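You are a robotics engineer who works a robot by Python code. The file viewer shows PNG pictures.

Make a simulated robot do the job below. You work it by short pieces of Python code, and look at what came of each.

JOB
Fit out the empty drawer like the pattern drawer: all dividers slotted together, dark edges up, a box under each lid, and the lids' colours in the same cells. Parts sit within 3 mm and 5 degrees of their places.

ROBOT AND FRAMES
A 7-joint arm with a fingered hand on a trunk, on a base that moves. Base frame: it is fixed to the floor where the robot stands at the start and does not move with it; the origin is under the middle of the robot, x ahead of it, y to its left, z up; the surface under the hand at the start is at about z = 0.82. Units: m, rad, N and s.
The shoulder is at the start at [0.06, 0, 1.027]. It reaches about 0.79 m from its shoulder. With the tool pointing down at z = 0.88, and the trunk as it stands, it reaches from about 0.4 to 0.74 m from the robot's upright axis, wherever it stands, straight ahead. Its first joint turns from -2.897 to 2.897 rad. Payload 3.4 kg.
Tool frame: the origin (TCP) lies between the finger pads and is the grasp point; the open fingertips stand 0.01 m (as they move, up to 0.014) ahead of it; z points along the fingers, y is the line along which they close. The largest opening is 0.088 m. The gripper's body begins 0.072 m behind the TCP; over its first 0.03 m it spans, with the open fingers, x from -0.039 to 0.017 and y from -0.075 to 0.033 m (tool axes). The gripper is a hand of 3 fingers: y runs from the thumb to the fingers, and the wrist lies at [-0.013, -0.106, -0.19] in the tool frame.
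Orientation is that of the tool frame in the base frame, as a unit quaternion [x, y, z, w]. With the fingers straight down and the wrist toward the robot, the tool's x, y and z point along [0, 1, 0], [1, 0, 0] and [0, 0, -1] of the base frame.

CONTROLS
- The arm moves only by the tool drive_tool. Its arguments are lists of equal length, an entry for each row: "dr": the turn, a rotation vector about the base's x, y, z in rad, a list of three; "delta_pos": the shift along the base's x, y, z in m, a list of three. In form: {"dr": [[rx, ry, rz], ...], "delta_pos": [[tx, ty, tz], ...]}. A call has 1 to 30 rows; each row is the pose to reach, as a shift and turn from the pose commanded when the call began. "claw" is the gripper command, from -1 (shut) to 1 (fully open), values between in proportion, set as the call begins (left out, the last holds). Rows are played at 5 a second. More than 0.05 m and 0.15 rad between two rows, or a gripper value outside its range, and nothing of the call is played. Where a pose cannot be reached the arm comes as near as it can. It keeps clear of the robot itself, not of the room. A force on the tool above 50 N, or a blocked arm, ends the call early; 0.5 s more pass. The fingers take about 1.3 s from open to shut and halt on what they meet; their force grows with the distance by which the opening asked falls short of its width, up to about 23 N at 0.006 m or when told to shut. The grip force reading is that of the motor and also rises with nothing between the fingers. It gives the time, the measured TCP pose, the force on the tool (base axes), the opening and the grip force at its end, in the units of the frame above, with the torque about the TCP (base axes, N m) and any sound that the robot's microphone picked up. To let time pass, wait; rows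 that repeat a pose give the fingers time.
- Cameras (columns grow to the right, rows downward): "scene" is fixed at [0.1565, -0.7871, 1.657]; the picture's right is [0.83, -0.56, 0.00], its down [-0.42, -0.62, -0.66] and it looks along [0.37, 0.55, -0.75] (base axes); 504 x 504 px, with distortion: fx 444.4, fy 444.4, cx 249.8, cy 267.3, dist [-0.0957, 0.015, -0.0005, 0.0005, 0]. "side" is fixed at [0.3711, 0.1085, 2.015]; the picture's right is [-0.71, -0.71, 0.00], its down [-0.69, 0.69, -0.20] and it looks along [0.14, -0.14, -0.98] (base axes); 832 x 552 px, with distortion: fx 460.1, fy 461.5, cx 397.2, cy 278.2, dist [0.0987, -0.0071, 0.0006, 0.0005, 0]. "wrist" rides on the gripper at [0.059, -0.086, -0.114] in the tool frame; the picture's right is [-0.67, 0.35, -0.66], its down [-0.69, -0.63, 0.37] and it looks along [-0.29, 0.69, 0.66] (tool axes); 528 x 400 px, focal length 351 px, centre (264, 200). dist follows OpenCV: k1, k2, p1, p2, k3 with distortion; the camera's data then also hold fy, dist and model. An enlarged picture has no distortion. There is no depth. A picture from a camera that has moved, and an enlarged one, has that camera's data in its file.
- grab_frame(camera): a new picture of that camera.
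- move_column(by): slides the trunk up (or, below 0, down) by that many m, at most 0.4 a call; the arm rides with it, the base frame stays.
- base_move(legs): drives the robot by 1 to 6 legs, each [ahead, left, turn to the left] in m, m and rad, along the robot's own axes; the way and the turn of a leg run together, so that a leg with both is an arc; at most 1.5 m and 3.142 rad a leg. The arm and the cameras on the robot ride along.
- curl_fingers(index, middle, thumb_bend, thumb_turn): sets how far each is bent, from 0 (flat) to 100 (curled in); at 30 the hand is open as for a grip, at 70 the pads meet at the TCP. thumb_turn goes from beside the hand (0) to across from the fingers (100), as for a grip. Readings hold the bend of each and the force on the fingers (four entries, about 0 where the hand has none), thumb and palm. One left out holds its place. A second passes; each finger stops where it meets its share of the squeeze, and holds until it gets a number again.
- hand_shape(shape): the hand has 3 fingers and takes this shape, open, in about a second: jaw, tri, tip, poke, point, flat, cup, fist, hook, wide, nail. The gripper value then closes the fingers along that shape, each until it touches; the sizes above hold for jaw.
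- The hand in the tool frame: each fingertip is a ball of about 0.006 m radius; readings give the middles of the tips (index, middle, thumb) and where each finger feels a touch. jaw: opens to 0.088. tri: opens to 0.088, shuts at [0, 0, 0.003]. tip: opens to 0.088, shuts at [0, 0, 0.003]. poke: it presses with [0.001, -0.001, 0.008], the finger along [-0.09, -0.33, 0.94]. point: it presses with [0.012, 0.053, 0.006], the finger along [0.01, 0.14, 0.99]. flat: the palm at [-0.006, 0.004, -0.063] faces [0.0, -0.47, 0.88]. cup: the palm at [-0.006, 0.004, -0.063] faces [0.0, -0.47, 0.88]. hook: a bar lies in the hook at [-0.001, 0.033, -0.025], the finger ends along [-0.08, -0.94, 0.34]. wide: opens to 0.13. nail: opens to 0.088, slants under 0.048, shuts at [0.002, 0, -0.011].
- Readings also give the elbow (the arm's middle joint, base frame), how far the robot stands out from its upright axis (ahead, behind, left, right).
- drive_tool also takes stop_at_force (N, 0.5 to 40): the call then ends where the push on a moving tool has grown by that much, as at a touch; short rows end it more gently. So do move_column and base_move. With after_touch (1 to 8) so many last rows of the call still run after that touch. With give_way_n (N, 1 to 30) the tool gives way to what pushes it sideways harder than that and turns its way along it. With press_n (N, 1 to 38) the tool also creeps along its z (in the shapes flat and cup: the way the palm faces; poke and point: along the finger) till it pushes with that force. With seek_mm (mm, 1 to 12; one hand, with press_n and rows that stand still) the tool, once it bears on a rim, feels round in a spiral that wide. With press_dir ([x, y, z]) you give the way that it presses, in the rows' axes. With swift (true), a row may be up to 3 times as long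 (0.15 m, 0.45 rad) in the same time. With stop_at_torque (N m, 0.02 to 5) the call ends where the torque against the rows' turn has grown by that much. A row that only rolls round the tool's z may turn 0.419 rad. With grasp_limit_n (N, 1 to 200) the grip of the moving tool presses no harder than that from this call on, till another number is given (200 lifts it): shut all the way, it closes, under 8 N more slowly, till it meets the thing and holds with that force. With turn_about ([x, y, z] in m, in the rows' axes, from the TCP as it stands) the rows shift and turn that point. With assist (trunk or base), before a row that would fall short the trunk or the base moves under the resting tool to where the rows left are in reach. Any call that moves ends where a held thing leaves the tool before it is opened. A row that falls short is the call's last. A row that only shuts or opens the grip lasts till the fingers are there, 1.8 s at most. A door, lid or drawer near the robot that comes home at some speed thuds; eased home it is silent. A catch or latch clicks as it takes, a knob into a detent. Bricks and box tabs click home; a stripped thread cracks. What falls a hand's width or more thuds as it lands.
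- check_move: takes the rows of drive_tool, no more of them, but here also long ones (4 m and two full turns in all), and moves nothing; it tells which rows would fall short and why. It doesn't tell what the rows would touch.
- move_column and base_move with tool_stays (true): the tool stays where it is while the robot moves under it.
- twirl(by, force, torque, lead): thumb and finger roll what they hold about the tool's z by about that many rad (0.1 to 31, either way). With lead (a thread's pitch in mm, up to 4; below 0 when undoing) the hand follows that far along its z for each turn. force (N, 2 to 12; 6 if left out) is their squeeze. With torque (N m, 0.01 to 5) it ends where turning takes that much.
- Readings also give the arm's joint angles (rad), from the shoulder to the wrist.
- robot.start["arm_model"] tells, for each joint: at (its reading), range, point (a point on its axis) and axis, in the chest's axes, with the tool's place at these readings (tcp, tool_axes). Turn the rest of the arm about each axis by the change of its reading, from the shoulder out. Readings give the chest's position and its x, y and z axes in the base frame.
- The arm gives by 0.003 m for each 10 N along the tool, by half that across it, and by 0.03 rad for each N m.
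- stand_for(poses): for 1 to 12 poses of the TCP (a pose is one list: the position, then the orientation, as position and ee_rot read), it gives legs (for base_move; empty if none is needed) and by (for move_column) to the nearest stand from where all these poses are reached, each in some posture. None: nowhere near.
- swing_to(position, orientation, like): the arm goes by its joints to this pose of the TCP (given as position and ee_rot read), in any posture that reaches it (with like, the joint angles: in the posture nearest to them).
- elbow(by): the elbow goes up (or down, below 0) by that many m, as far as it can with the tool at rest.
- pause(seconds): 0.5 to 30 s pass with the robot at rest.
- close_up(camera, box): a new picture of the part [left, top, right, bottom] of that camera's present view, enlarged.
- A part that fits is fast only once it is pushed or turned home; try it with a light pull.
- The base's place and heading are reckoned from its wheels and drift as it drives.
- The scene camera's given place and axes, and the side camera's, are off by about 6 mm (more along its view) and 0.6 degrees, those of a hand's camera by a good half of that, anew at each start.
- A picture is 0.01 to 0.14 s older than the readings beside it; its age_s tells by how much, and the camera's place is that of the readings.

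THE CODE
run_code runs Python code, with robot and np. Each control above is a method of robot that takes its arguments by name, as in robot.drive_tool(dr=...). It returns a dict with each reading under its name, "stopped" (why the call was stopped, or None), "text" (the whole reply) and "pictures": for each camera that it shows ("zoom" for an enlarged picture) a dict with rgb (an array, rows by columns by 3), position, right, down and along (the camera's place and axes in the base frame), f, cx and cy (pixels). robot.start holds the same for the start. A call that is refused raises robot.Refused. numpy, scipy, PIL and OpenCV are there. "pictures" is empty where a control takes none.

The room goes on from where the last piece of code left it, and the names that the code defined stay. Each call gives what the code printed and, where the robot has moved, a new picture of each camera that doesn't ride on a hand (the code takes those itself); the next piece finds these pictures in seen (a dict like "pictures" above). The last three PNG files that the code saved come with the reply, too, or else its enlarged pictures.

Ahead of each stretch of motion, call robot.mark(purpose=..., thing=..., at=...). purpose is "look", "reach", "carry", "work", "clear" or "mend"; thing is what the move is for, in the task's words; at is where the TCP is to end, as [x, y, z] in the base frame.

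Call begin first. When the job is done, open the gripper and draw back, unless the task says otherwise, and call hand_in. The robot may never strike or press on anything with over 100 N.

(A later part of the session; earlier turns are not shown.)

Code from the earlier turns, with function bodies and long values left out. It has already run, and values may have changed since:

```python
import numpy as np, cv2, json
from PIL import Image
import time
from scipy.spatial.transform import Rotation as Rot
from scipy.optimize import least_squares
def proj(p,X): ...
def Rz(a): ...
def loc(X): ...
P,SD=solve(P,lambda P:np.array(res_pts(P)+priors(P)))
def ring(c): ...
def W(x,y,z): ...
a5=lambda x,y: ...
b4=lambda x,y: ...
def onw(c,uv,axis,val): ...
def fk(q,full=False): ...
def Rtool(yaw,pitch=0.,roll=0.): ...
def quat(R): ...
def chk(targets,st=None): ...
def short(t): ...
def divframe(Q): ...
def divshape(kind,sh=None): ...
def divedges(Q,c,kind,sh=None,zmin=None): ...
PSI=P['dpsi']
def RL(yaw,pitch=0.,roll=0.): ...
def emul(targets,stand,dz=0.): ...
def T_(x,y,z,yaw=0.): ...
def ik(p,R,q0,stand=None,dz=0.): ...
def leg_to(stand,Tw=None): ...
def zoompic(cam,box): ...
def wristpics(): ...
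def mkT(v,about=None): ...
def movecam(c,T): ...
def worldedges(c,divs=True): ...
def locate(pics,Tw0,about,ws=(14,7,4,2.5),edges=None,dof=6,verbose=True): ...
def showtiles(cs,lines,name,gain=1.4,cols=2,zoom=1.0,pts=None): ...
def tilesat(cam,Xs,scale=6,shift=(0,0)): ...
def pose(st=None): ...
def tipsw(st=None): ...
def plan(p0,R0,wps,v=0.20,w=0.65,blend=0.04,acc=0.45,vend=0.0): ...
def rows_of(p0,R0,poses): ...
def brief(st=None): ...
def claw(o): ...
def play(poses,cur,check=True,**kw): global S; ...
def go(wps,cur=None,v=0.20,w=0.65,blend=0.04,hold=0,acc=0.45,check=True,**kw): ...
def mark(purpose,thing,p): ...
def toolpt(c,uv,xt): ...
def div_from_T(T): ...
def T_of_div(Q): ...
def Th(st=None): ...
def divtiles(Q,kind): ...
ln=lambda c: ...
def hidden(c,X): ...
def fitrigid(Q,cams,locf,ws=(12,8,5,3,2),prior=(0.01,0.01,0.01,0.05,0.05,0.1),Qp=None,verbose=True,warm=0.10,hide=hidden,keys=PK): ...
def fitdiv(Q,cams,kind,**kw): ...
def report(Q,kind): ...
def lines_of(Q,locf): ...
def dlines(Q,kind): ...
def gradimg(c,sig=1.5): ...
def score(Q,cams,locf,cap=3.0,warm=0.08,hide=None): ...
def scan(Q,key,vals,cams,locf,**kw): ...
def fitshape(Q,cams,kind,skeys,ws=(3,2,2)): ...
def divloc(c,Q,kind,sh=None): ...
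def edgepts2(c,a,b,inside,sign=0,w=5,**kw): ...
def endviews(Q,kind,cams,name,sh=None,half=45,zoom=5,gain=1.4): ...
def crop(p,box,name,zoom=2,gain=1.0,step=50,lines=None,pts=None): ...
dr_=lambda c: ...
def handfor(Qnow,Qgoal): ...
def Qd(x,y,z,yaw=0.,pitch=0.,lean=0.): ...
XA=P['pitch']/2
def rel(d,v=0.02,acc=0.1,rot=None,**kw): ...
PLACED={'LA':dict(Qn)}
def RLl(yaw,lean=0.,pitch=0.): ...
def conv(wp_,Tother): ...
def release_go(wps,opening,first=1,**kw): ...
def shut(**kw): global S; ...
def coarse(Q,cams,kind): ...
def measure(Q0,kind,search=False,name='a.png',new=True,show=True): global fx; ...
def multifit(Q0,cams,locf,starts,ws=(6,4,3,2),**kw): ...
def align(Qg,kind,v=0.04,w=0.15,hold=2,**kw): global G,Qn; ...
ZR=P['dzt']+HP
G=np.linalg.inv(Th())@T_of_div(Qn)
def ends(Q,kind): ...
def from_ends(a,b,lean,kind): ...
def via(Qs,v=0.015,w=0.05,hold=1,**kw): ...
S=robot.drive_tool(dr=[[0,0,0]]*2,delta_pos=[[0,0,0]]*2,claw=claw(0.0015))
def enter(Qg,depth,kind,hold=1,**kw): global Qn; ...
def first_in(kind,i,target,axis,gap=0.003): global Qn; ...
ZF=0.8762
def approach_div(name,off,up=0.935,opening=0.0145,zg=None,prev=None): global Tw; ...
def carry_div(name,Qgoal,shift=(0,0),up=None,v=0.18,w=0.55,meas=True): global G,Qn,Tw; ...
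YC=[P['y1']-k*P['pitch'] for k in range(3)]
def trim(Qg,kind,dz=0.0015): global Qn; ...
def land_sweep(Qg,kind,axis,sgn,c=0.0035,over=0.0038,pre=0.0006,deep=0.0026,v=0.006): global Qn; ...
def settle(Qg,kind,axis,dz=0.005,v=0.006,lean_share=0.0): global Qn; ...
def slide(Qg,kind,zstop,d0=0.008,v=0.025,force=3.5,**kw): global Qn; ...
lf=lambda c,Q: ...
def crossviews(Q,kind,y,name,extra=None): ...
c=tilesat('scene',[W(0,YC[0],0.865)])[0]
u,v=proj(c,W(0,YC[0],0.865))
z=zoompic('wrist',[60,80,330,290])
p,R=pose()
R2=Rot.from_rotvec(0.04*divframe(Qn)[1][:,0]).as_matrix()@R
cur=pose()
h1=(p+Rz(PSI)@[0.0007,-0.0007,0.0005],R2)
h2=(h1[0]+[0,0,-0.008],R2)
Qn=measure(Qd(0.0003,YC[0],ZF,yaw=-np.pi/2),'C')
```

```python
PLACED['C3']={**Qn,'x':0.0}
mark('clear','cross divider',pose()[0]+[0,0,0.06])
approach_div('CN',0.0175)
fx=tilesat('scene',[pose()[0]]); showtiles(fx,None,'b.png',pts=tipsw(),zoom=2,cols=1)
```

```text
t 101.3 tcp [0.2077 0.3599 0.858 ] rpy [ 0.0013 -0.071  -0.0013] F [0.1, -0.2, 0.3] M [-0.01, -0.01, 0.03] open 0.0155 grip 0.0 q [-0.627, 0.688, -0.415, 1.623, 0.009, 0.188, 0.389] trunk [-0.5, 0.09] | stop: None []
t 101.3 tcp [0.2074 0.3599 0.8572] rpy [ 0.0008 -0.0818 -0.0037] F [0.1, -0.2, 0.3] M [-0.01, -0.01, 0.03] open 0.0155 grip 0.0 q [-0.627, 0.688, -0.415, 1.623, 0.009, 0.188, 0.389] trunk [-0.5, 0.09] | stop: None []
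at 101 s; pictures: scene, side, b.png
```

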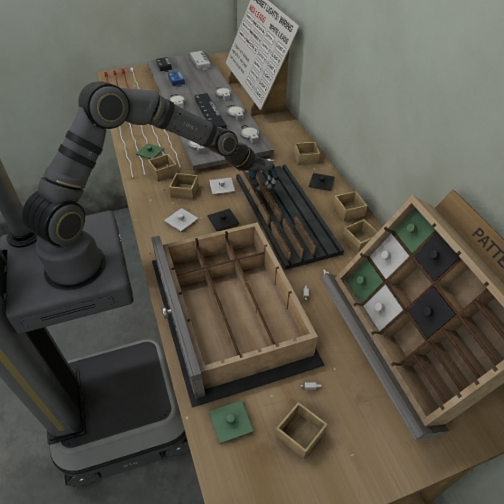

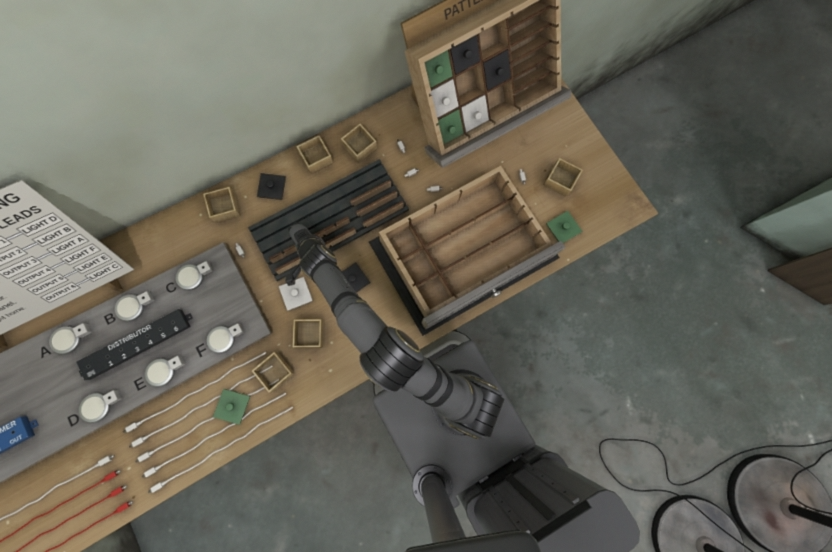

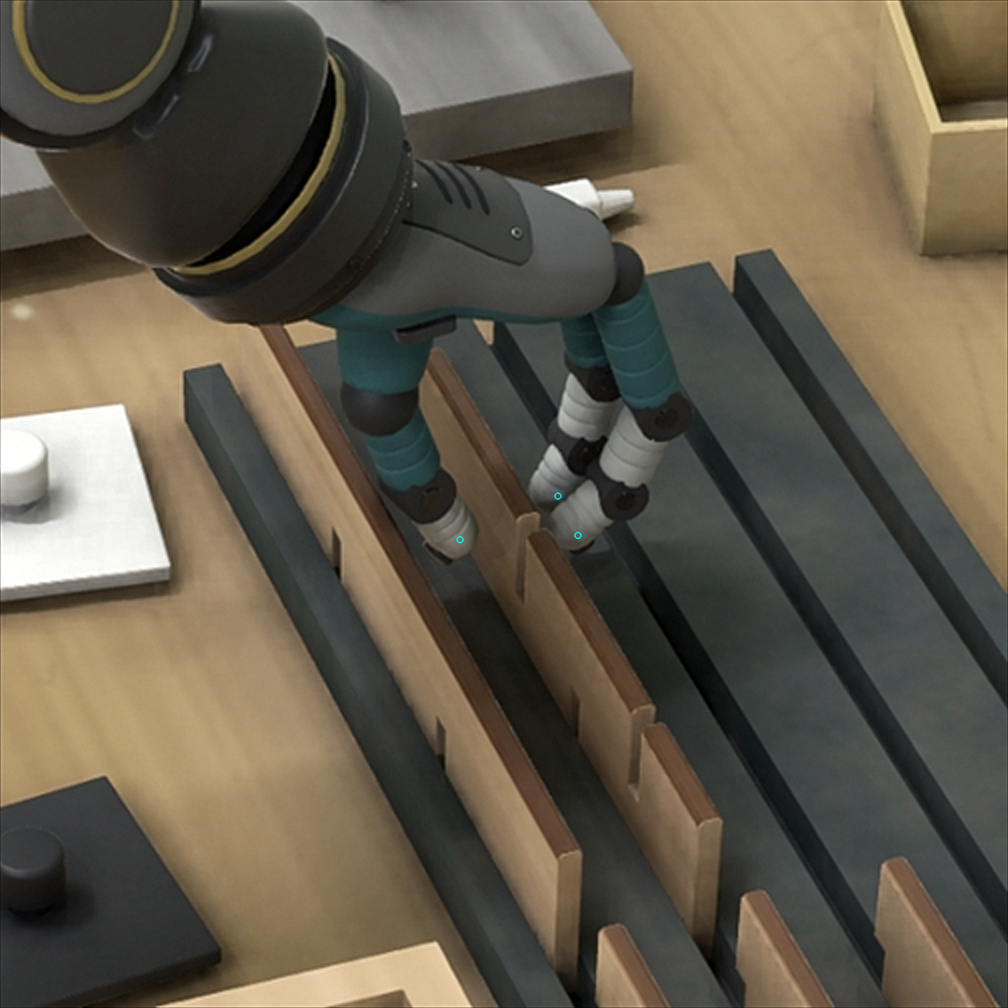

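```python
shut()
carry_div('CN',Qd(0,YC[2]-0.004,ZR+0.009,yaw=-np.pi/2),shift=(0.0,0.0),up=0.957)
def inhand_yaw():
    e=Rot.from_matrix(Rz(-PSI)@pose()[1]@Rtool(0).T).as_euler('xyz'); return Qn['yaw']-e[2]
print(inhand_yaw())
```

```text
t 102.5 tcp [0.2071 0.3598 0.8573] rpy [ 0.0007 -0.0817 -0.0021] F [0.4, -0.1, -0.3] M [-0.01, 0.04, 0.02] open 0.0017 grip 22.9 q [-0.628, 0.686, -0.415, 1.625, 0.009, 0.188, 0.389] trunk [-0.5, 0.09] | stop: None ['mean force: [0.05, -0.12, 0.16]', 'touch: [[0.0032, 0.0022, 0.0028], [-0.0075, 0.0019, 0.0029], [-0.0002, -0.0042, 0.0017]]']
[13.0, 7.7, 0.1, 0.0, 20.3, 0.0] [[0.0037, 0.0048, 0.0032], [-0.008, 0.0051, 0.0031], [0.0, -0.0082, 0.0025]]
t 107.1 tcp [ 0.0151 -0.0604  0.9382] rpy [ 0.0124 -0.0768 -1.5764] F [-0.2, -0.3, 0.4] M [-0.06, 0.01, 0.01] open 0.0006 grip 23.1 q [-0.595, 0.546, -1.216, 1.936, -0.202, 0.641, 1.253] trunk [-0.5, 0.09] | stop: None ['mean force: [-0.04, -0.19, -0.78]', 'touch: [[0.0045, 0.0019, 0.0027], [-0.0058, 0.0028, 0.0033], [0.0005, -0.0046, 0.0017]]']
[[0.0051, 0.0051, 0.0032], [-0.0055, 0.0062, 0.0042], [-0.001, -0.0066, 0.0026]] [13.1, 9.9, 0.0, 0.1, 22.5, 0.0]
scores [537, 536, 536, 535, 535, 535, 534]
fit scene:133/0.27 scene:153/0.27 side:95/0.83 sd [0.09 0.09 0.12 0.84 1.19 3.48]
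{'x': -0.003, 'y': -0.0655, 'z': 0.9538, 'yaw': -1.4976, 'pitch': 0.0043, 'lean': -0.005} bottom ends [ 0.1114 -0.0573  0.9103] [-0.1171 -0.0741  0.9093]
(array([ 0.1114, -0.0574,  0.909 ]), array([-0.1171, -0.0741,  0.908 ]))
0.07551622477619935
at 107 s; pictures: scene, side, a.png
```

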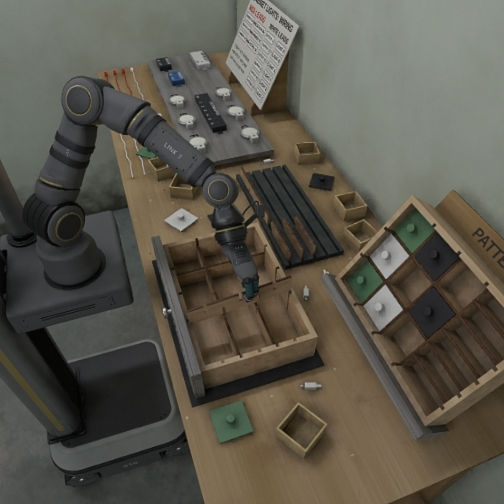

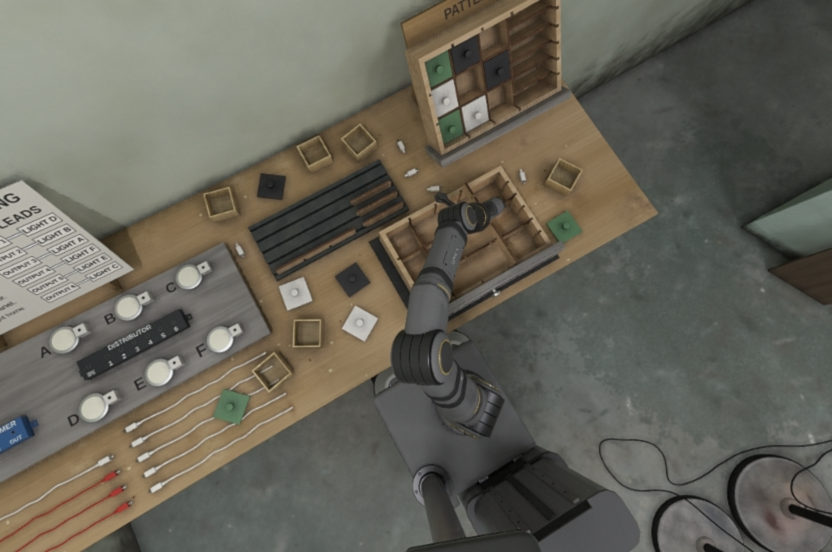

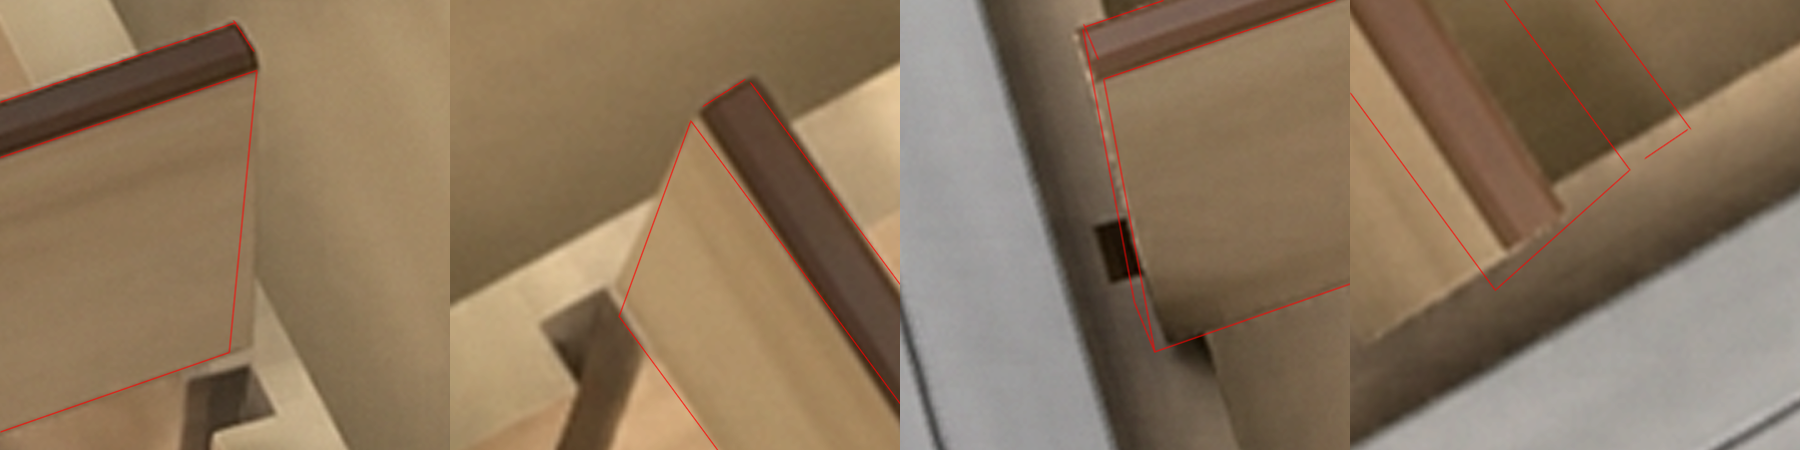

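```python
def coarse(Q,cams,kind,pitches=(0.,)):
    lf=lambda c,Q:divloc(c,Q,kind); top=lambda c,Q:[e for e in lf(c,Q) if e[3]==-1 and np.linalg.norm(e[0]-e[1])>0.01]
    res=[]; ax=np.array([np.cos(Q['yaw']),np.sin(Q['yaw'])])
    for dp in pitches:
        best=None
        for dy in np.arange(-0.07,0.0701,0.007*0.345/divshape(kind)[0]):
            for dx in np.arange(-0.006,0.0061,0.0012):
                Z={**Q,'pitch':Q['pitch']+dp,'yaw':Q['yaw']+dy,'x':Q['x']+dx*ax[0],'y':Q['y']+dx*ax[1]}; s=score(Z,cams,top,cap=8)
                if best is None or s>best[0]: best=(s,Z)
        res.append(best)
    return res
def measure(Q0,kind,search=False,name='a.png',new=True,show=True):
    global fx
    if new: fx=divtiles(Q0,kind)
    lf=lambda c,Q:divloc(c,Q,kind); cands=[]
    for s_,Q in coarse(Q0,fx,kind,(-0.08,-0.05,-0.025,0,0.025,0.05,0.08) if search else (-0.025,0,0.025)):
        Q=fitrigid(Q,fx,lambda c,Q:[e for e in lf(c,Q) if e[3]==-1],ws=(8,6,4),verbose=False,prior=(0.005,0.005,0.003,0.05,0.03,0.003))
        if search: Q,_=scan(Q,'lean',np.arange(-0.2,0.25,0.01),fx,lf)
        Q=fitrigid(Q,fx,lf,ws=(5,3),verbose=False); cands.append((score(Q,fx,lf),Q))
    Q=max(cands,key=lambda r:r[0])[1]
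    al=np.array([-np.sin(Q['yaw']),np.cos(Q['yaw'])])
    Q=multifit(Q,fx,lf,[dict(),dict(lean=0.03),dict(lean=-0.03),dict(z=0.002),dict(z=-0.002),dict(x=0.002*al[0],y=0.002*al[1]),dict(x=-0.002*al[0],y=-0.002*al[1])],ws=(4,3,2))
    Q=fitrigid(Q,fx,lf,ws=(2,),Qp=Q0,prior=(0.01,0.01,0.01,0.1,0.1,0.1)); report(Q,kind)
    if show: endviews(Q,kind,fx,name)
    return Q
Qn=measure(div_from_T(Th()@G),'N',search=True,new=False); print(ends(Qn,'N'),inhand_yaw())
```

```text
scores [585, 584, 584, 584, 584, 584, 584]
fit scene:161/0.31 scene:159/0.32 side:114/0.52 sd [0.07 0.07 0.09 0.66 0.98 3.05]
{'x': -0.0032, 'y': -0.0634, 'z': 0.9508, 'yaw': -1.5192, 'pitch': 0.033, 'lean': -0.011} bottom ends [ 0.1126 -0.0578  0.9107] [-0.1161 -0.0697  0.9031]
(array([ 0.1126, -0.0578,  0.9094]), array([-0.116 , -0.0697,  0.9018])) 0.05394179020793355
at 107 s; pictures: a.png
```

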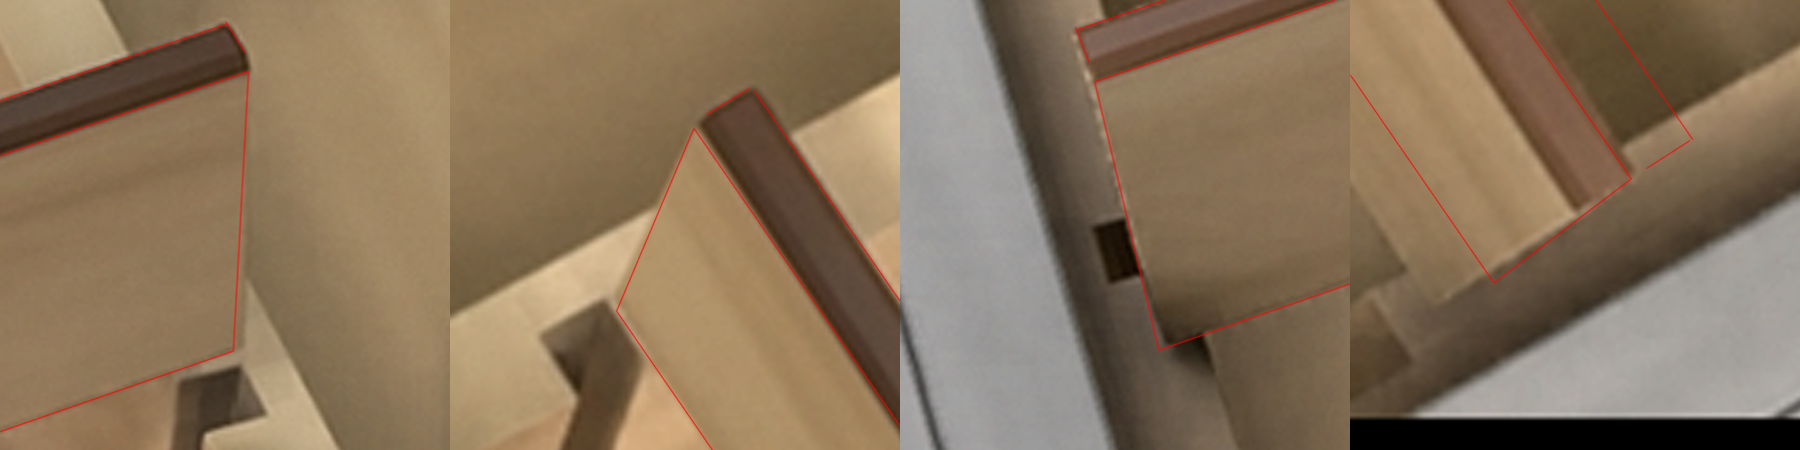

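```python
def coarse2(Q,cams,kind,rng=0.014):
    L=divshape(kind)[0]; a0,b0=ends(Q,kind); ax=np.array([np.cos(Q['yaw']),np.sin(Q['yaw']),0])
    top=lambda c,Q:[e for e in divloc(c,Q,kind) if e[3]==-1 and np.linalg.norm(e[0]-e[1])>0.01]
    mk=lambda e1,e2,z1=0,z2=0:from_ends(a0+ax*e1+[0,0,z1],b0+ax*e2+[0,0,z2],Q['lean'],kind)
    tops=lambda Z:[divframe(Z)[0]+divframe(Z)[1]@[0,s*L/2,0] for s in (1,-1)]
    planes=[]
    for cam in ('scene','side'):
        cs=[c for c in cams if c['cam']==cam]; r=rng*(1.4 if cam=='scene' else 1); g=np.arange(-r,r+1e-6,0.0014)
        best=max(((score(mk(e1,e2),cs,top,cap=8),e1,e2) for e1 in g for e2 in g if abs(e1+e2)<0.024),key=lambda t:t[0])
        g=np.arange(-0.0012,0.00121,0.0004)
        best=max(((score(mk(best[1]+e1,best[2]+e2),cs,top,cap=8),best[1]+e1,best[2]+e2) for e1 in g for e2 in g),key=lambda t:t[0])
        A,B=tops(mk(best[1],best[2])); n=np.cross(A-cs[0]['position'],B-cs[0]['position']); planes.append((n/np.linalg.norm(n),A))
    f=lambda x:np.r_[[n@(X-A)/0.0004 for n,A in planes for X in tops(mk(*x))],x[2:]/0.004]
    return mk(*least_squares(f,np.zeros(4),x_scale=0.001).x)
def measure(Q0,kind,search=False,name='a.png',new=True,show=True):
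    global fx
    if new: fx=divtiles(Q0,kind)
    lf=lambda c,Q:divloc(c,Q,kind)
    Q=coarse2(Q0,fx,kind,0.014 if search else 0.008)
    Q=fitrigid(Q,fx,lambda c,Q:[e for e in lf(c,Q) if e[3]==-1],ws=(4,3),verbose=False,prior=(0.005,0.005,0.003,0.05,0.03,0.003))
    al=np.array([-np.sin(Q['yaw']),np.cos(Q['yaw'])])
    if search:
        Q,_=scan(Q,'lean',np.arange(-0.2,0.25,0.01),fx,lf)
        Q=max(({**Q,'x':Q['x']+d*al[0],'y':Q['y']+d*al[1]} for d in np.arange(-0.006,0.0061,0.0004)),key=lambda Z:score(Z,fx,lf))
    st=[dict(),dict(lean=0.03),dict(lean=-0.03),dict(x=0.0015*al[0],y=0.0015*al[1]),dict(x=-0.0015*al[0],y=-0.0015*al[1])]
    if kind in 'LS': st+=[dict(z=0.003,x=-0.0006),dict(z=-0.003,x=0.0006),dict(pitch=0.03 if kind=='S' else 0.012),dict(pitch=-0.03 if kind=='S' else -0.012)]
    Q=multifit(Q,fx,lf,st,ws=(4,3,2))
    Q=fitrigid(Q,fx,lf,ws=(2,),Qp=Q0,prior=(0.01,0.01,0.01,0.1,0.1,0.1)); report(Q,kind)
    if show: endviews(Q,kind,fx,name)
    return Q
t0=time.time()
Qn=measure(div_from_T(Th()@G),'N',search=True,new=False); print(ends(Qn,'N'),inhand_yaw(),time.time()-t0)
```

```text
scores [694, 694, 694, 694, 694]
fit scene:160/0.21 scene:158/0.34 side:170/0.08 sd [0.04 0.04 0.06 0.41 0.66 2.97]
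{'x': -0.0032, 'y': -0.0617, 'z': 0.9485, 'yaw': -1.5366, 'pitch': 0.0563, 'lean': -0.0085} bottom ends [ 0.1136 -0.058   0.911 ] [-0.115  -0.0659  0.8982]
(array([ 0.1137, -0.058 ,  0.9097]), array([-0.1149, -0.0659,  0.8969])) 0.036569555447812485 9.035266876220703
at 107 s; pictures: a.png
```

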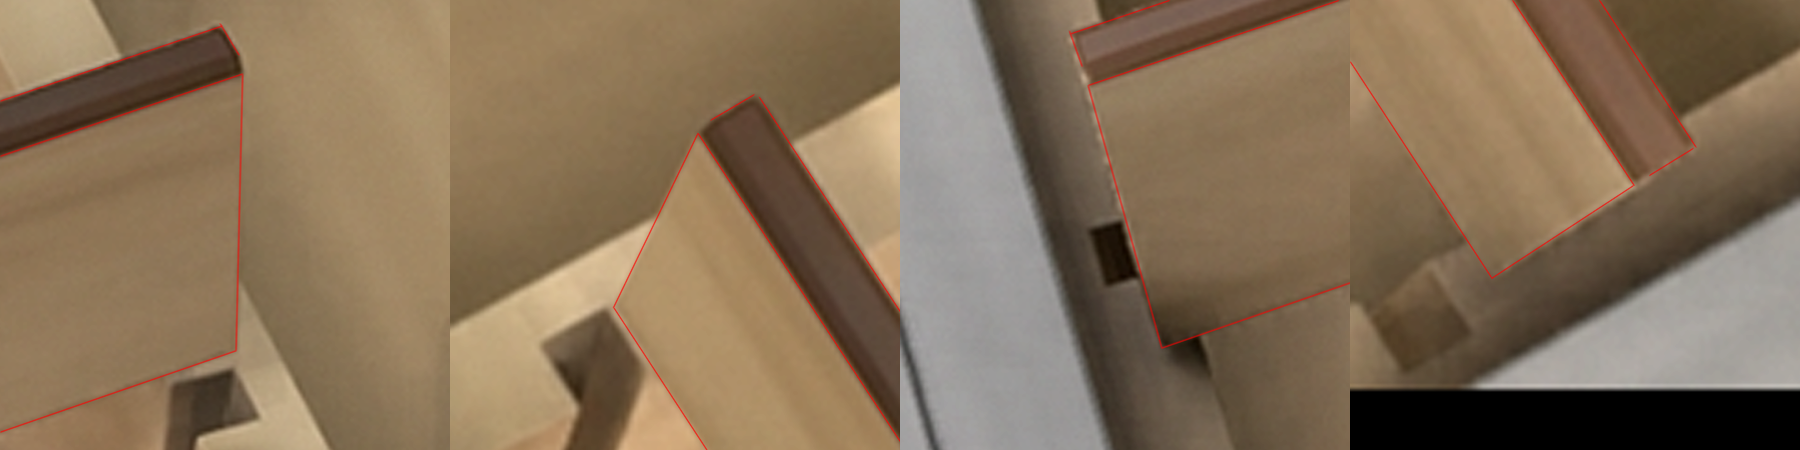

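```python
def sweep_from(Qland,Qg,kind,axis,sgn,over=0.0038,deep=0.0028,v=0.006):
    global Qn
    k='xy'[axis]; Qe={**Qg,k:Qg[k]+sgn*over,'z':ZR-deep}
    cur=pose(); h=[handfor(Qn,Q) for Q in (Qland,Qe)]
    ps=plan(*cur,[h[0]],v=0.015,w=0.08,acc=0.1)+plan(*h[0],[h[1]],v=v,w=0.05,acc=0.05)+[h[1]]
    play(ps,cur,stop_at_force=9)
    Qn=measure({**Qe,'z':Qe['z']+0.0005},kind,search=True); print(ends(Qn,kind))
zr=P['dzt']
sweep_from(from_ends([0.1146,-0.0610,zr-0.0006],[-0.1144,-0.0655,zr-0.0003],0.,'N'),Qd(0.0002,YC[2],0,yaw=-np.pi/2),'N',1,+1)
```

```text
t 110.6 tcp [ 0.0209 -0.0517  0.9295] rpy [-0.0524 -0.0744 -1.5955] F [0.7, -2.3, -0.4] M [-0.1, -0.01, 0.09] open 0.0001 grip 23.4 q [-0.571, 0.604, -1.169, 1.894, -0.18, 0.705, 1.267] trunk [-0.5, 0.09] | stop: None ['touch: [[0.0027, 0.0029, 0.0027], [-0.011, 0.0024, 0.0032], [-0.0009, -0.0046, 0.0024]]']
scores [701, 701, 701, 701, 701]
fit scene:163/0.19 scene:168/0.15 side:157/0.12 sd [0.04 0.04 0.06 0.42 0.64 2.87]
{'x': -0.0006, 'y': -0.0508, 'z': 0.9383, 'yaw': -1.57, 'pitch': 0.0087, 'lean': -0.1165} bottom ends [ 0.1143 -0.0557  0.8956] [-0.1148 -0.0561  0.8936]
(array([ 0.1143, -0.0559,  0.8943]), array([-0.1148, -0.0563,  0.8923]))
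at 111 s; pictures: scene, side, a.png
```

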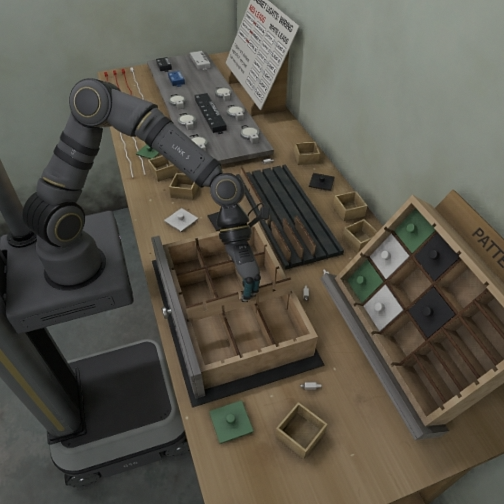

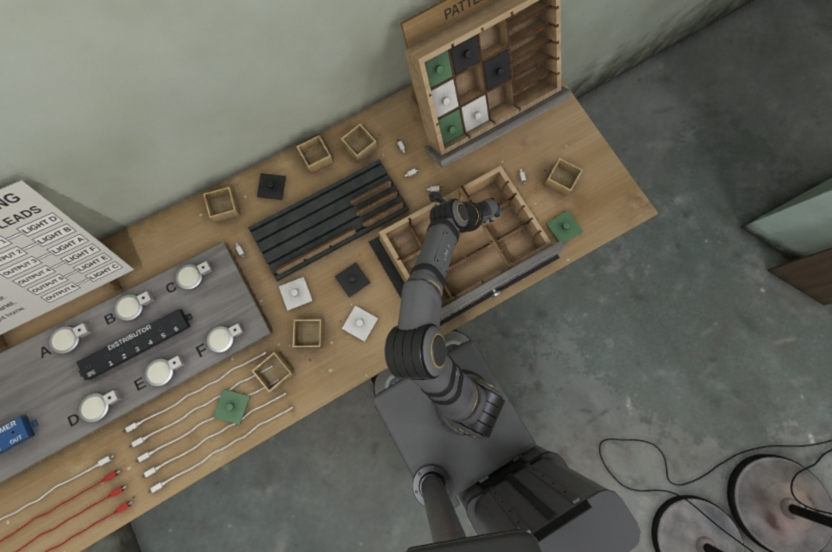

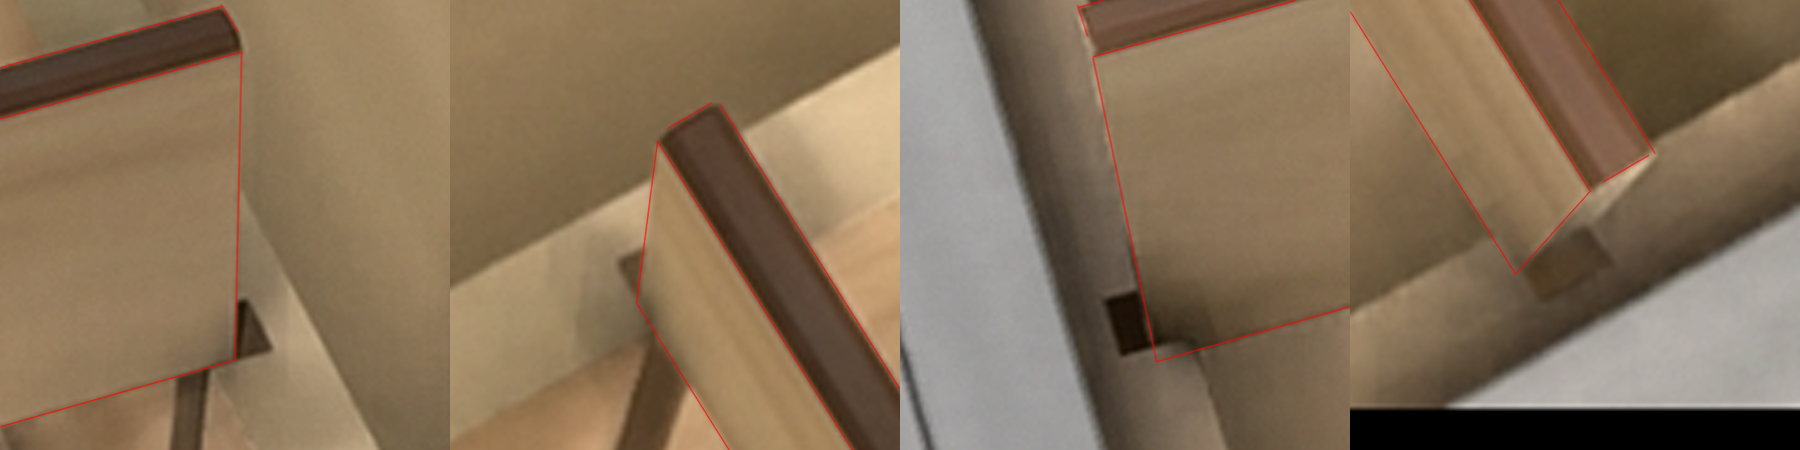

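```python
def settle(Qg,kind,axis,dz=0.005,v=0.008,lean_share=0.4,depth=0.011,extra=0.0):
    global Qn
    p,R=pose(); o,Rd=divframe(Qn); pin=loc(o+Rd@[0,0,-depth]); d=np.zeros(3)
    d[axis]=Qg['xy'[axis]]-pin[axis]+extra; d[1-axis]=Qg['xy'[1-axis]]-pin[1-axis]
    R2=Rot.from_rotvec(-0.5*Qn['pitch']*Rd[:,0]-lean_share*Qn['lean']*Rd[:,1]).as_matrix()@R
    go([(p+Rz(PSI)@d+[0,0,-0.003],R2),(p+Rz(PSI)@d+[0,0,-dz],R2)],v=v,w=0.08,acc=0.06,hold=1,blend=0.002,stop_at_force=5)
    Qn=measure({**Qg,'z':Qn['z']+pose()[0][2]-p[2]},kind,search=True); print(ends(Qn,kind))
settle(Qd(0.0002,YC[2],0,yaw=-np.pi/2),'N',1,dz=0.012,depth=0.014,v=0.012,extra=-0.0003)
```

```text
t 112.8 tcp [ 0.0214 -0.0568  0.9172] rpy [-0.0619 -0.0234 -1.6029] F [0.5, -0.6, 0.5] M [0.01, -0.04, 0.04] open 0.0004 grip 22.7 q [-0.476, 0.607, -1.098, 1.864, -0.131, 0.712, 1.213] trunk [-0.5, 0.09] | stop: None ['touch: [[0.0025, 0.0022, 0.003], [-0.0068, 0.0018, 0.0024], [-0.0014, -0.0048, 0.0021]]']
scores [700, 700, 700, 700, 700]
fit scene:153/0.14 scene:151/0.25 side:164/0.08 sd [0.04 0.04 0.06 0.38 0.65 2.61]
{'x': 0.0007, 'y': -0.0552, 'z': 0.927, 'yaw': -1.5703, 'pitch': -0.0316, 'lean': -0.0167} bottom ends [ 0.1138 -0.056   0.8794] [-0.1151 -0.056   0.8867]
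(array([ 0.1138, -0.056 ,  0.8781]), array([-0.1152, -0.056 ,  0.8854]))
at 113 s; pictures: scene, side, a.png
```

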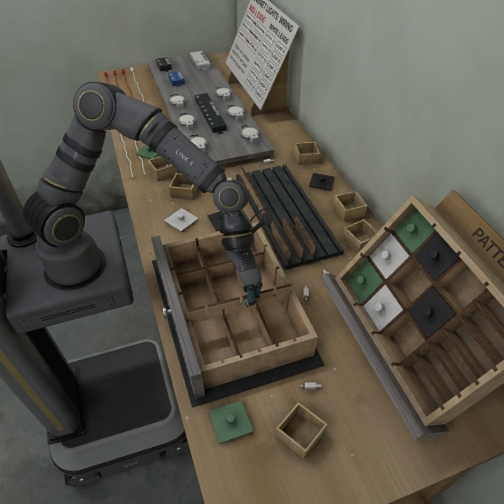

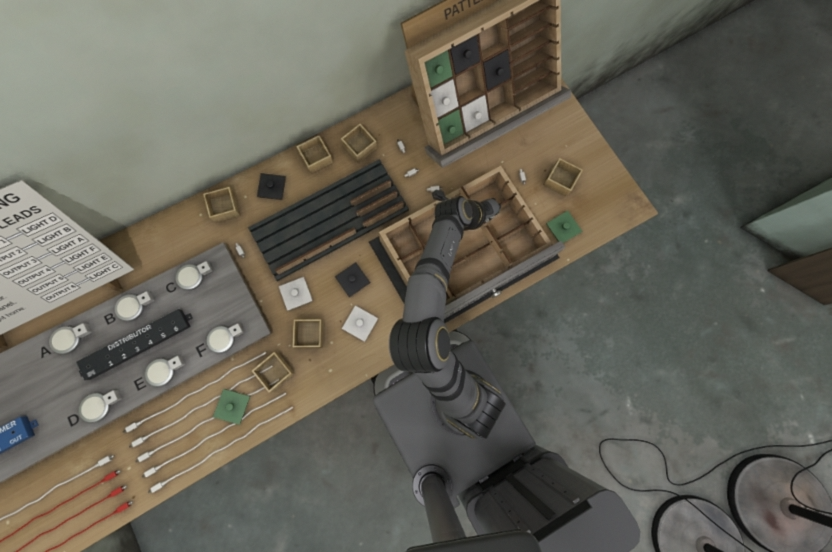

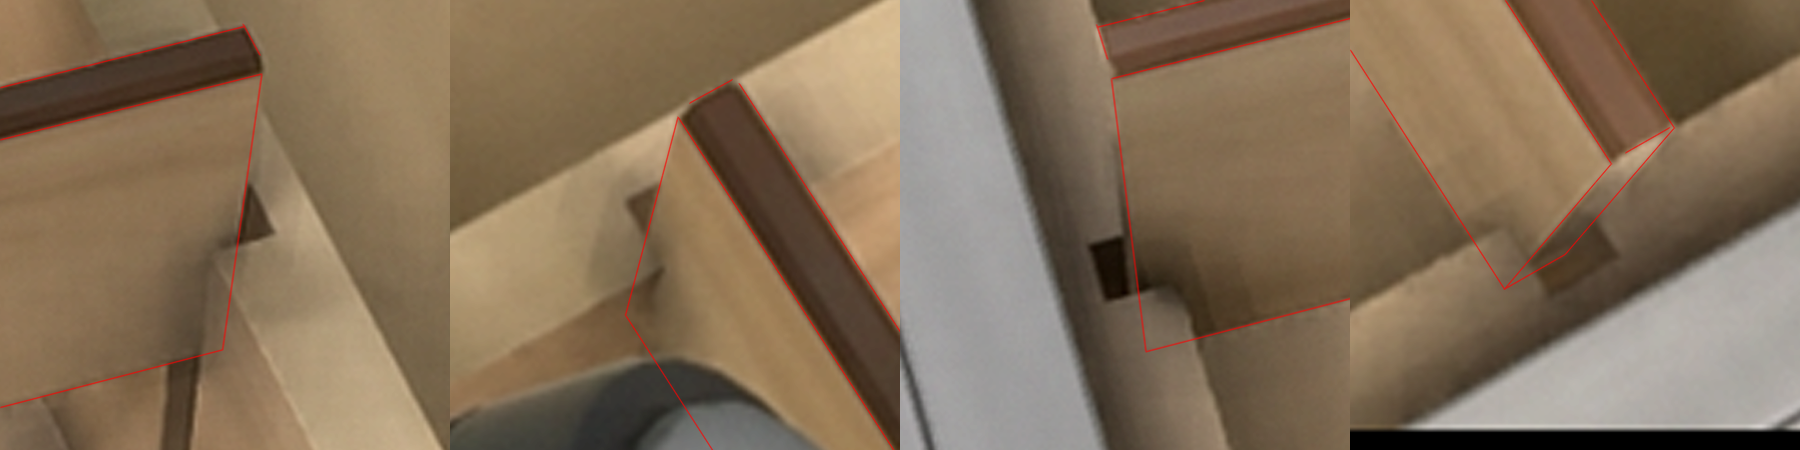

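```python
slide(Qd(0.0002,YC[2]-0.0001,0,yaw=-np.pi/2),'N',0.9025,d0=0.012)
```

```text
t 114.5 tcp [ 0.021  -0.0551  0.8945] rpy [-0.032  -0.0067 -1.5993] F [-1.0, -0.7, 0.7] M [0.01, -0.02, -0.04] open 0.0008 grip 23.4 q [-0.44, 0.634, -1.058, 1.901, -0.096, 0.628, 1.223] trunk [-0.5, 0.09] | stop: None ['touch: [[0.0067, 0.0014, 0.0033], [-0.0076, 0.0021, 0.003], [-0.0001, -0.0037, 0.0026]]']
scores [692, 692, 692, 692, 692]
fit scene:150/0.24 scene:135/0.33 side:133/0.05 sd [0.06 0.04 0.07 0.43 0.81 2.37]
{'x': 0.0016, 'y': -0.0564, 'z': 0.9034, 'yaw': -1.5702, 'pitch': 0.0071, 'lean': 0.0127} bottom ends [ 0.1165 -0.0558  0.8602] [-0.1126 -0.0559  0.8586]
(array([ 0.1165, -0.0558,  0.8589]), array([-0.1126, -0.0559,  0.8573]))
at 114 s; pictures: scene, side, a.png
```

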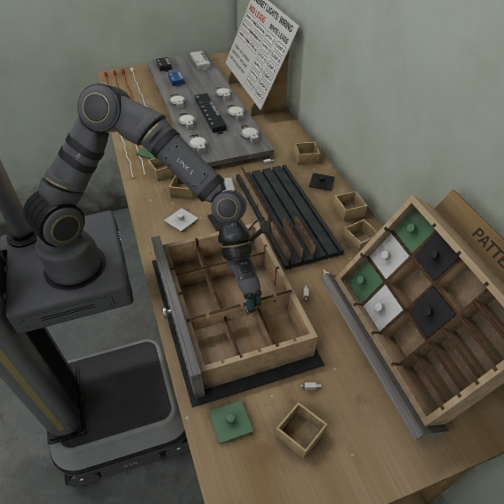

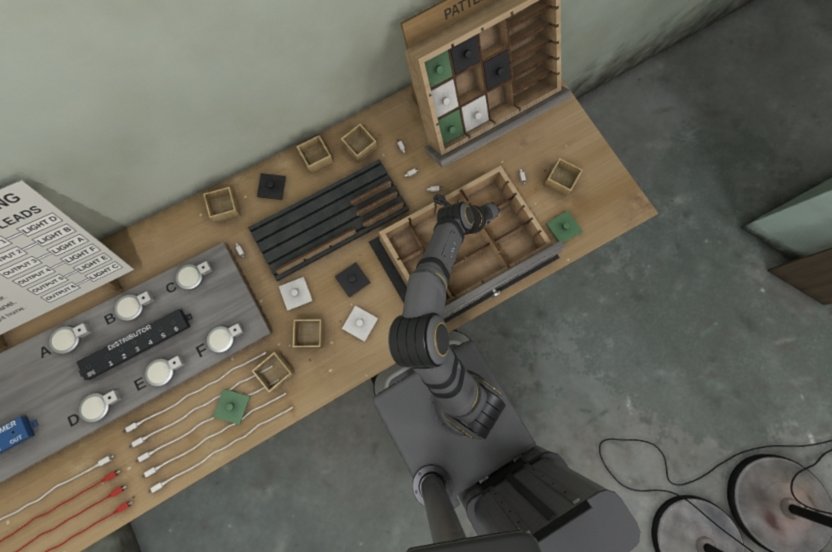

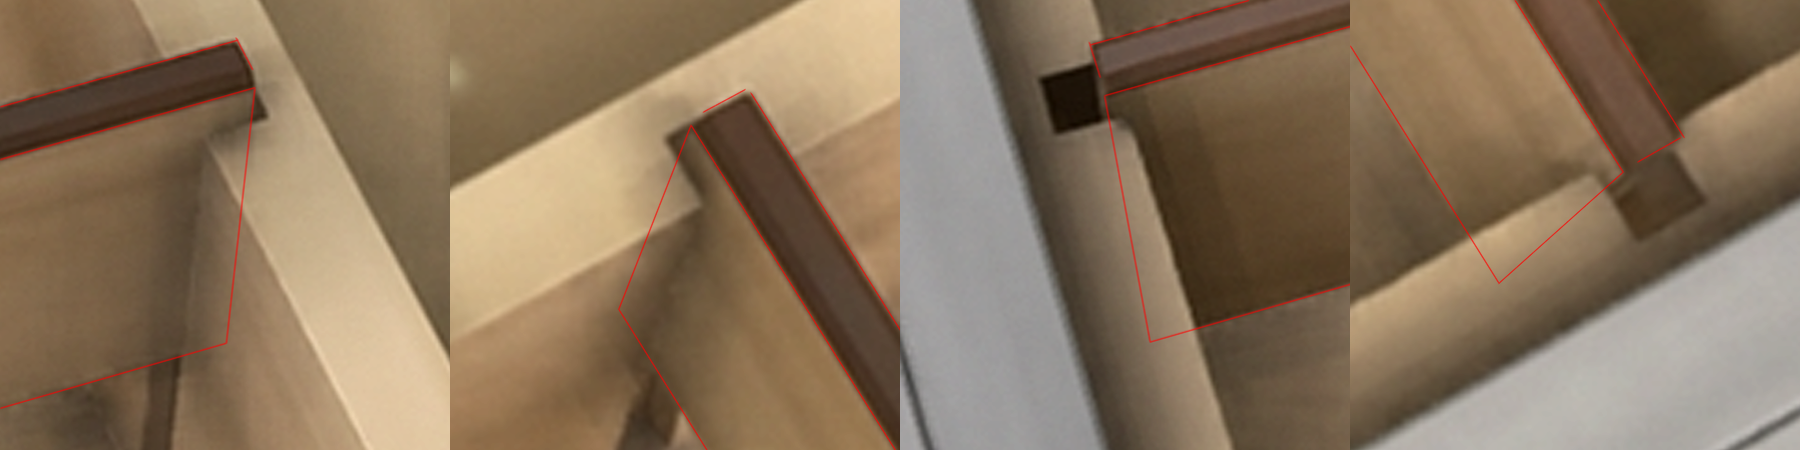

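```python
def crossview(Q,kind,y,name):
    c=tilesat('scene',[W(0,y,0.865)])[0]; u,v=np.round(proj(c,W(0,y,0.865)))
    ex=[(W(s*XA+t,y-0.003,0.8745),W(s*XA+t,y-0.03,0.8745)) for s in (1,-1) for t in (0.003,-0.003)]
    crop(c,(u-170,v-100,u+170,v+100),name,zoom=4.5,gain=2.0,step=0,lines=dlines(Q,kind)(c)+ex)
crossview(Qn,'N',YC[2],'b.png')
```

```text
at 114 s; pictures: b.png
```

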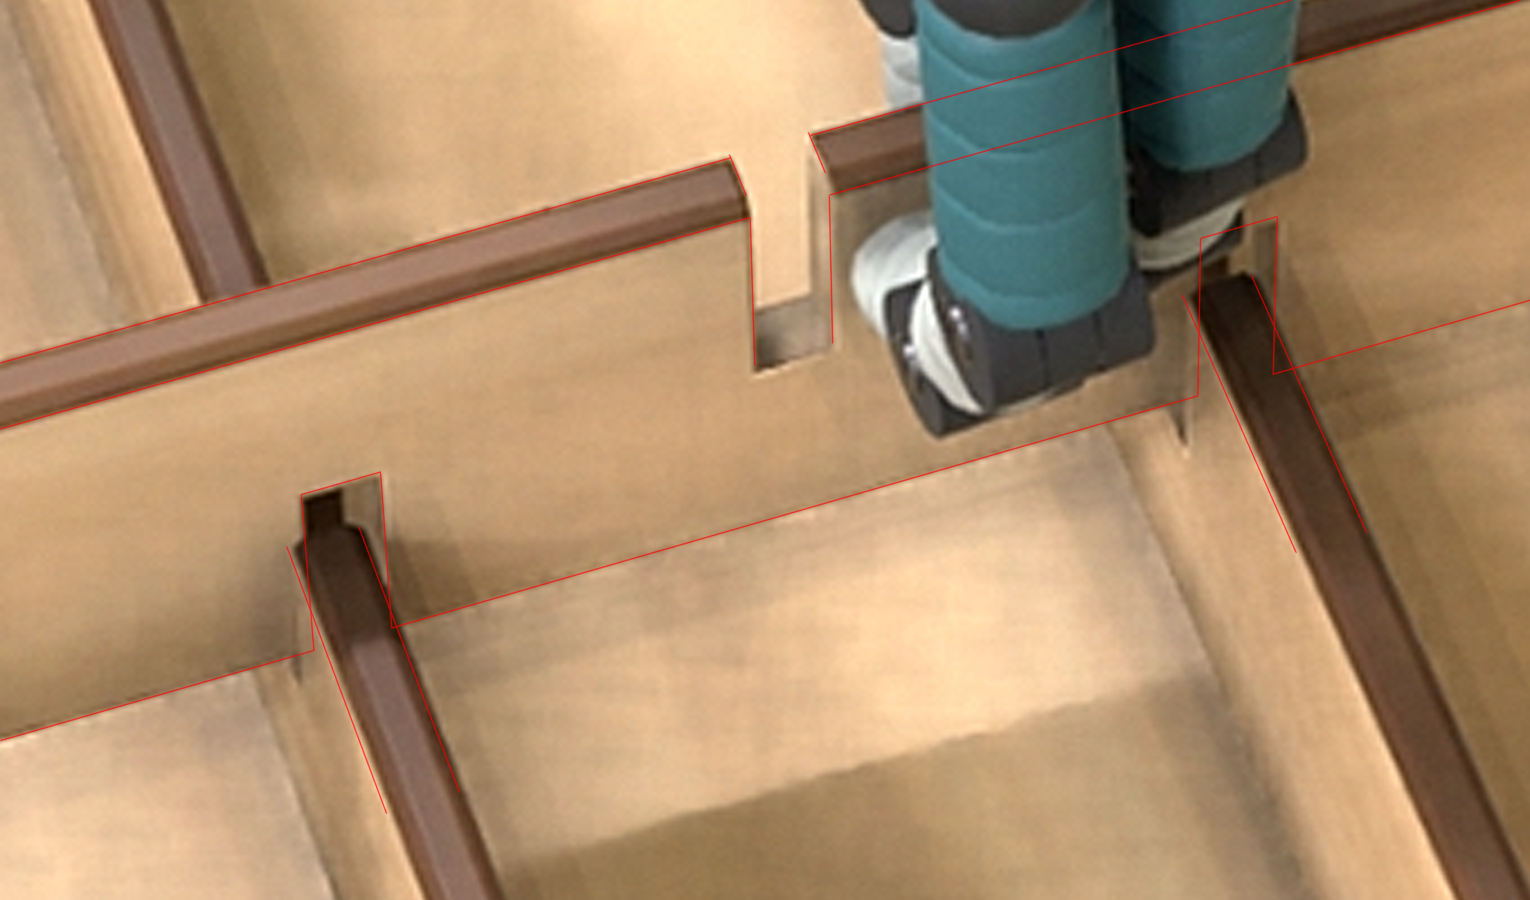

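```python
def through(d,kind,Qg,first=0.009):
    global Qn
    cur=pose(); p,R=cur; dz=Qn['z']-ZF+0.0018; zq=Qn['z']
    h1=(p+Rz(PSI)@[d[0],d[1],-0.0008],R); h2=(h1[0]+[0,0,-first],R); h3=(np.r_[h1[0][:2],p[2]-dz],R)
    play(plan(*cur,[h1],v=0.01,acc=0.1)+plan(*h1,[h3],v=0.018,acc=0.06)+[h3],cur,stop_at_force=3.5)
    Qn=measure({**Qg,'z':zq+pose()[0][2]-p[2]},kind); print(ends(Qn,kind))
through([-0.0016,0.0001],'N',Qd(0.0003,YC[2],0,yaw=-np.pi/2))
```

```text
t 116.2 tcp [ 0.0203 -0.0566  0.89  ] rpy [-0.0301 -0.0063 -1.5954] F [1.0, 0.5, 1.0] M [0.01, 0.01, 0.07] open 0.0015 grip 22.8 q [-0.438, 0.641, -1.052, 1.911, -0.093, 0.611, 1.225] trunk [-0.5, 0.09] | stop: stopped in row 6: the force on the tool changed by as much as was asked; the commanded pose now lies on the row's line, as far along as the tool got ['touch: [[0.0041, 0.0022, 0.0027], [-0.0071, 0.0019, 0.0027], [0.0013, -0.004, 0.0017]]', "stopped in row 6: the force on the tool changed by as much as was asked; the commanded pose now lies on the row's line, as far along as the tool got"]
scores [699, 699, 699, 699, 699]
fit scene:149/0.23 scene:136/0.32 side:132/0.08 sd [0.06 0.04 0.07 0.43 0.8  2.28]
{'x': 0.0005, 'y': -0.056, 'z': 0.8982, 'yaw': -1.5722, 'pitch': -0.0014, 'lean': -0.0007} bottom ends [ 0.115  -0.0561  0.8541] [-0.1141 -0.0558  0.8544]
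(array([ 0.115 , -0.0561,  0.8528]), array([-0.1141, -0.0558,  0.8531]))
at 116 s; pictures: scene, side, a.png
```

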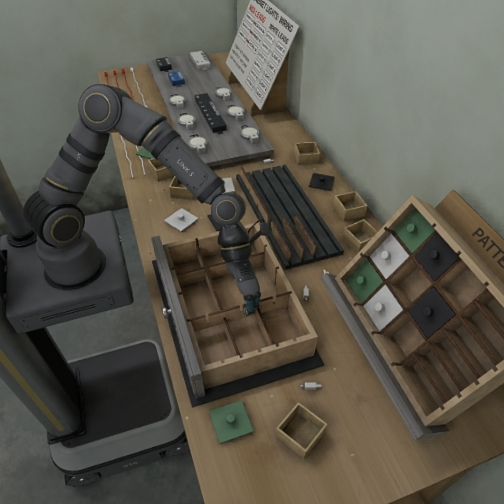

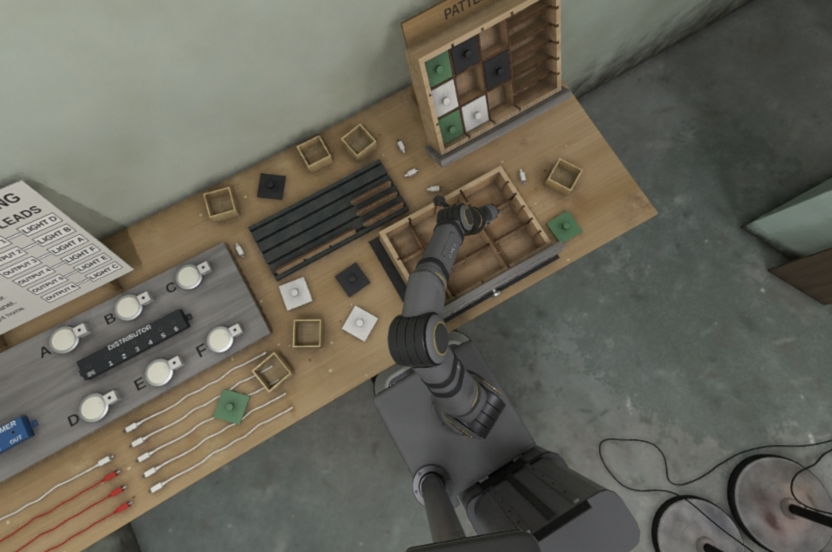

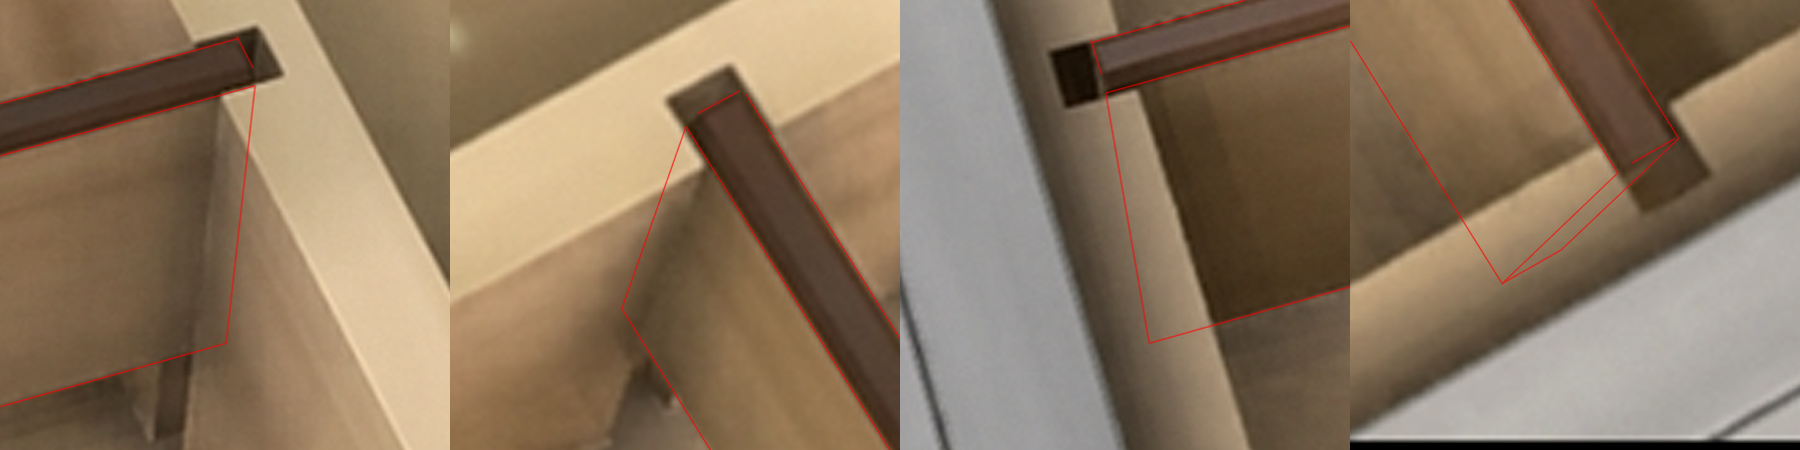

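```python
c=tilesat('scene',[W(0,YC[2],0.865)])[0]
def two(c,y,name,Q=None,kind=None):
    ims=[]
    for s in (-1,1):
        u,v=np.round(proj(c,W(s*XA,y-0.003,0.865)))
        crop(c,(u-40,v-45,u+40,v+45),name,zoom=10,gain=2.3,step=0,lines=dlines(Q,kind)(c) if Q else None); ims.append(np.array(Image.open(name)))
    Image.fromarray(np.hstack(ims)).save(name)
two(c,YC[2],'a.png')
def fitlong(name,tiles):
    Q=fitrigid(PLACED[name],tiles,lambda c,Q:[e for e in divloc(c,Q,'L') if e[3]==-1 and np.linalg.norm(e[0]-e[1])>0.01],ws=(3,2),keys=['x','yaw'],prior=(0.002,)*3+(0.01,)*3); return Q
tl=tilesat('scene',[W(0,0.06,0.87),W(0,-0.1,0.87)])+tilesat('side',[W(0,0.06,0.87),W(0,-0.1,0.87)])
for n in ('LA','LB'):
    Q=fitlong(n,tl); print(n,Q['x'],Q['yaw'],'at crossing',Q['x']-Q['yaw']*YC[2])
```

```text
fit scene:3/0.25 scene:24/0.13 side:18/0.08 side:13/0.27 sd [0.06 0.52]
LA 0.03775463381871984 -0.0001587338178817563 at crossing 0.03774573522822606
fit scene:33/0.19 scene:38/0.18 side:34/0.26 side:45/0.11 sd [0.04 0.55]
LB -0.038265177609039816 0.0002496084762570176 at crossing -0.038251184600847685
at 116 s; pictures: a.png
```

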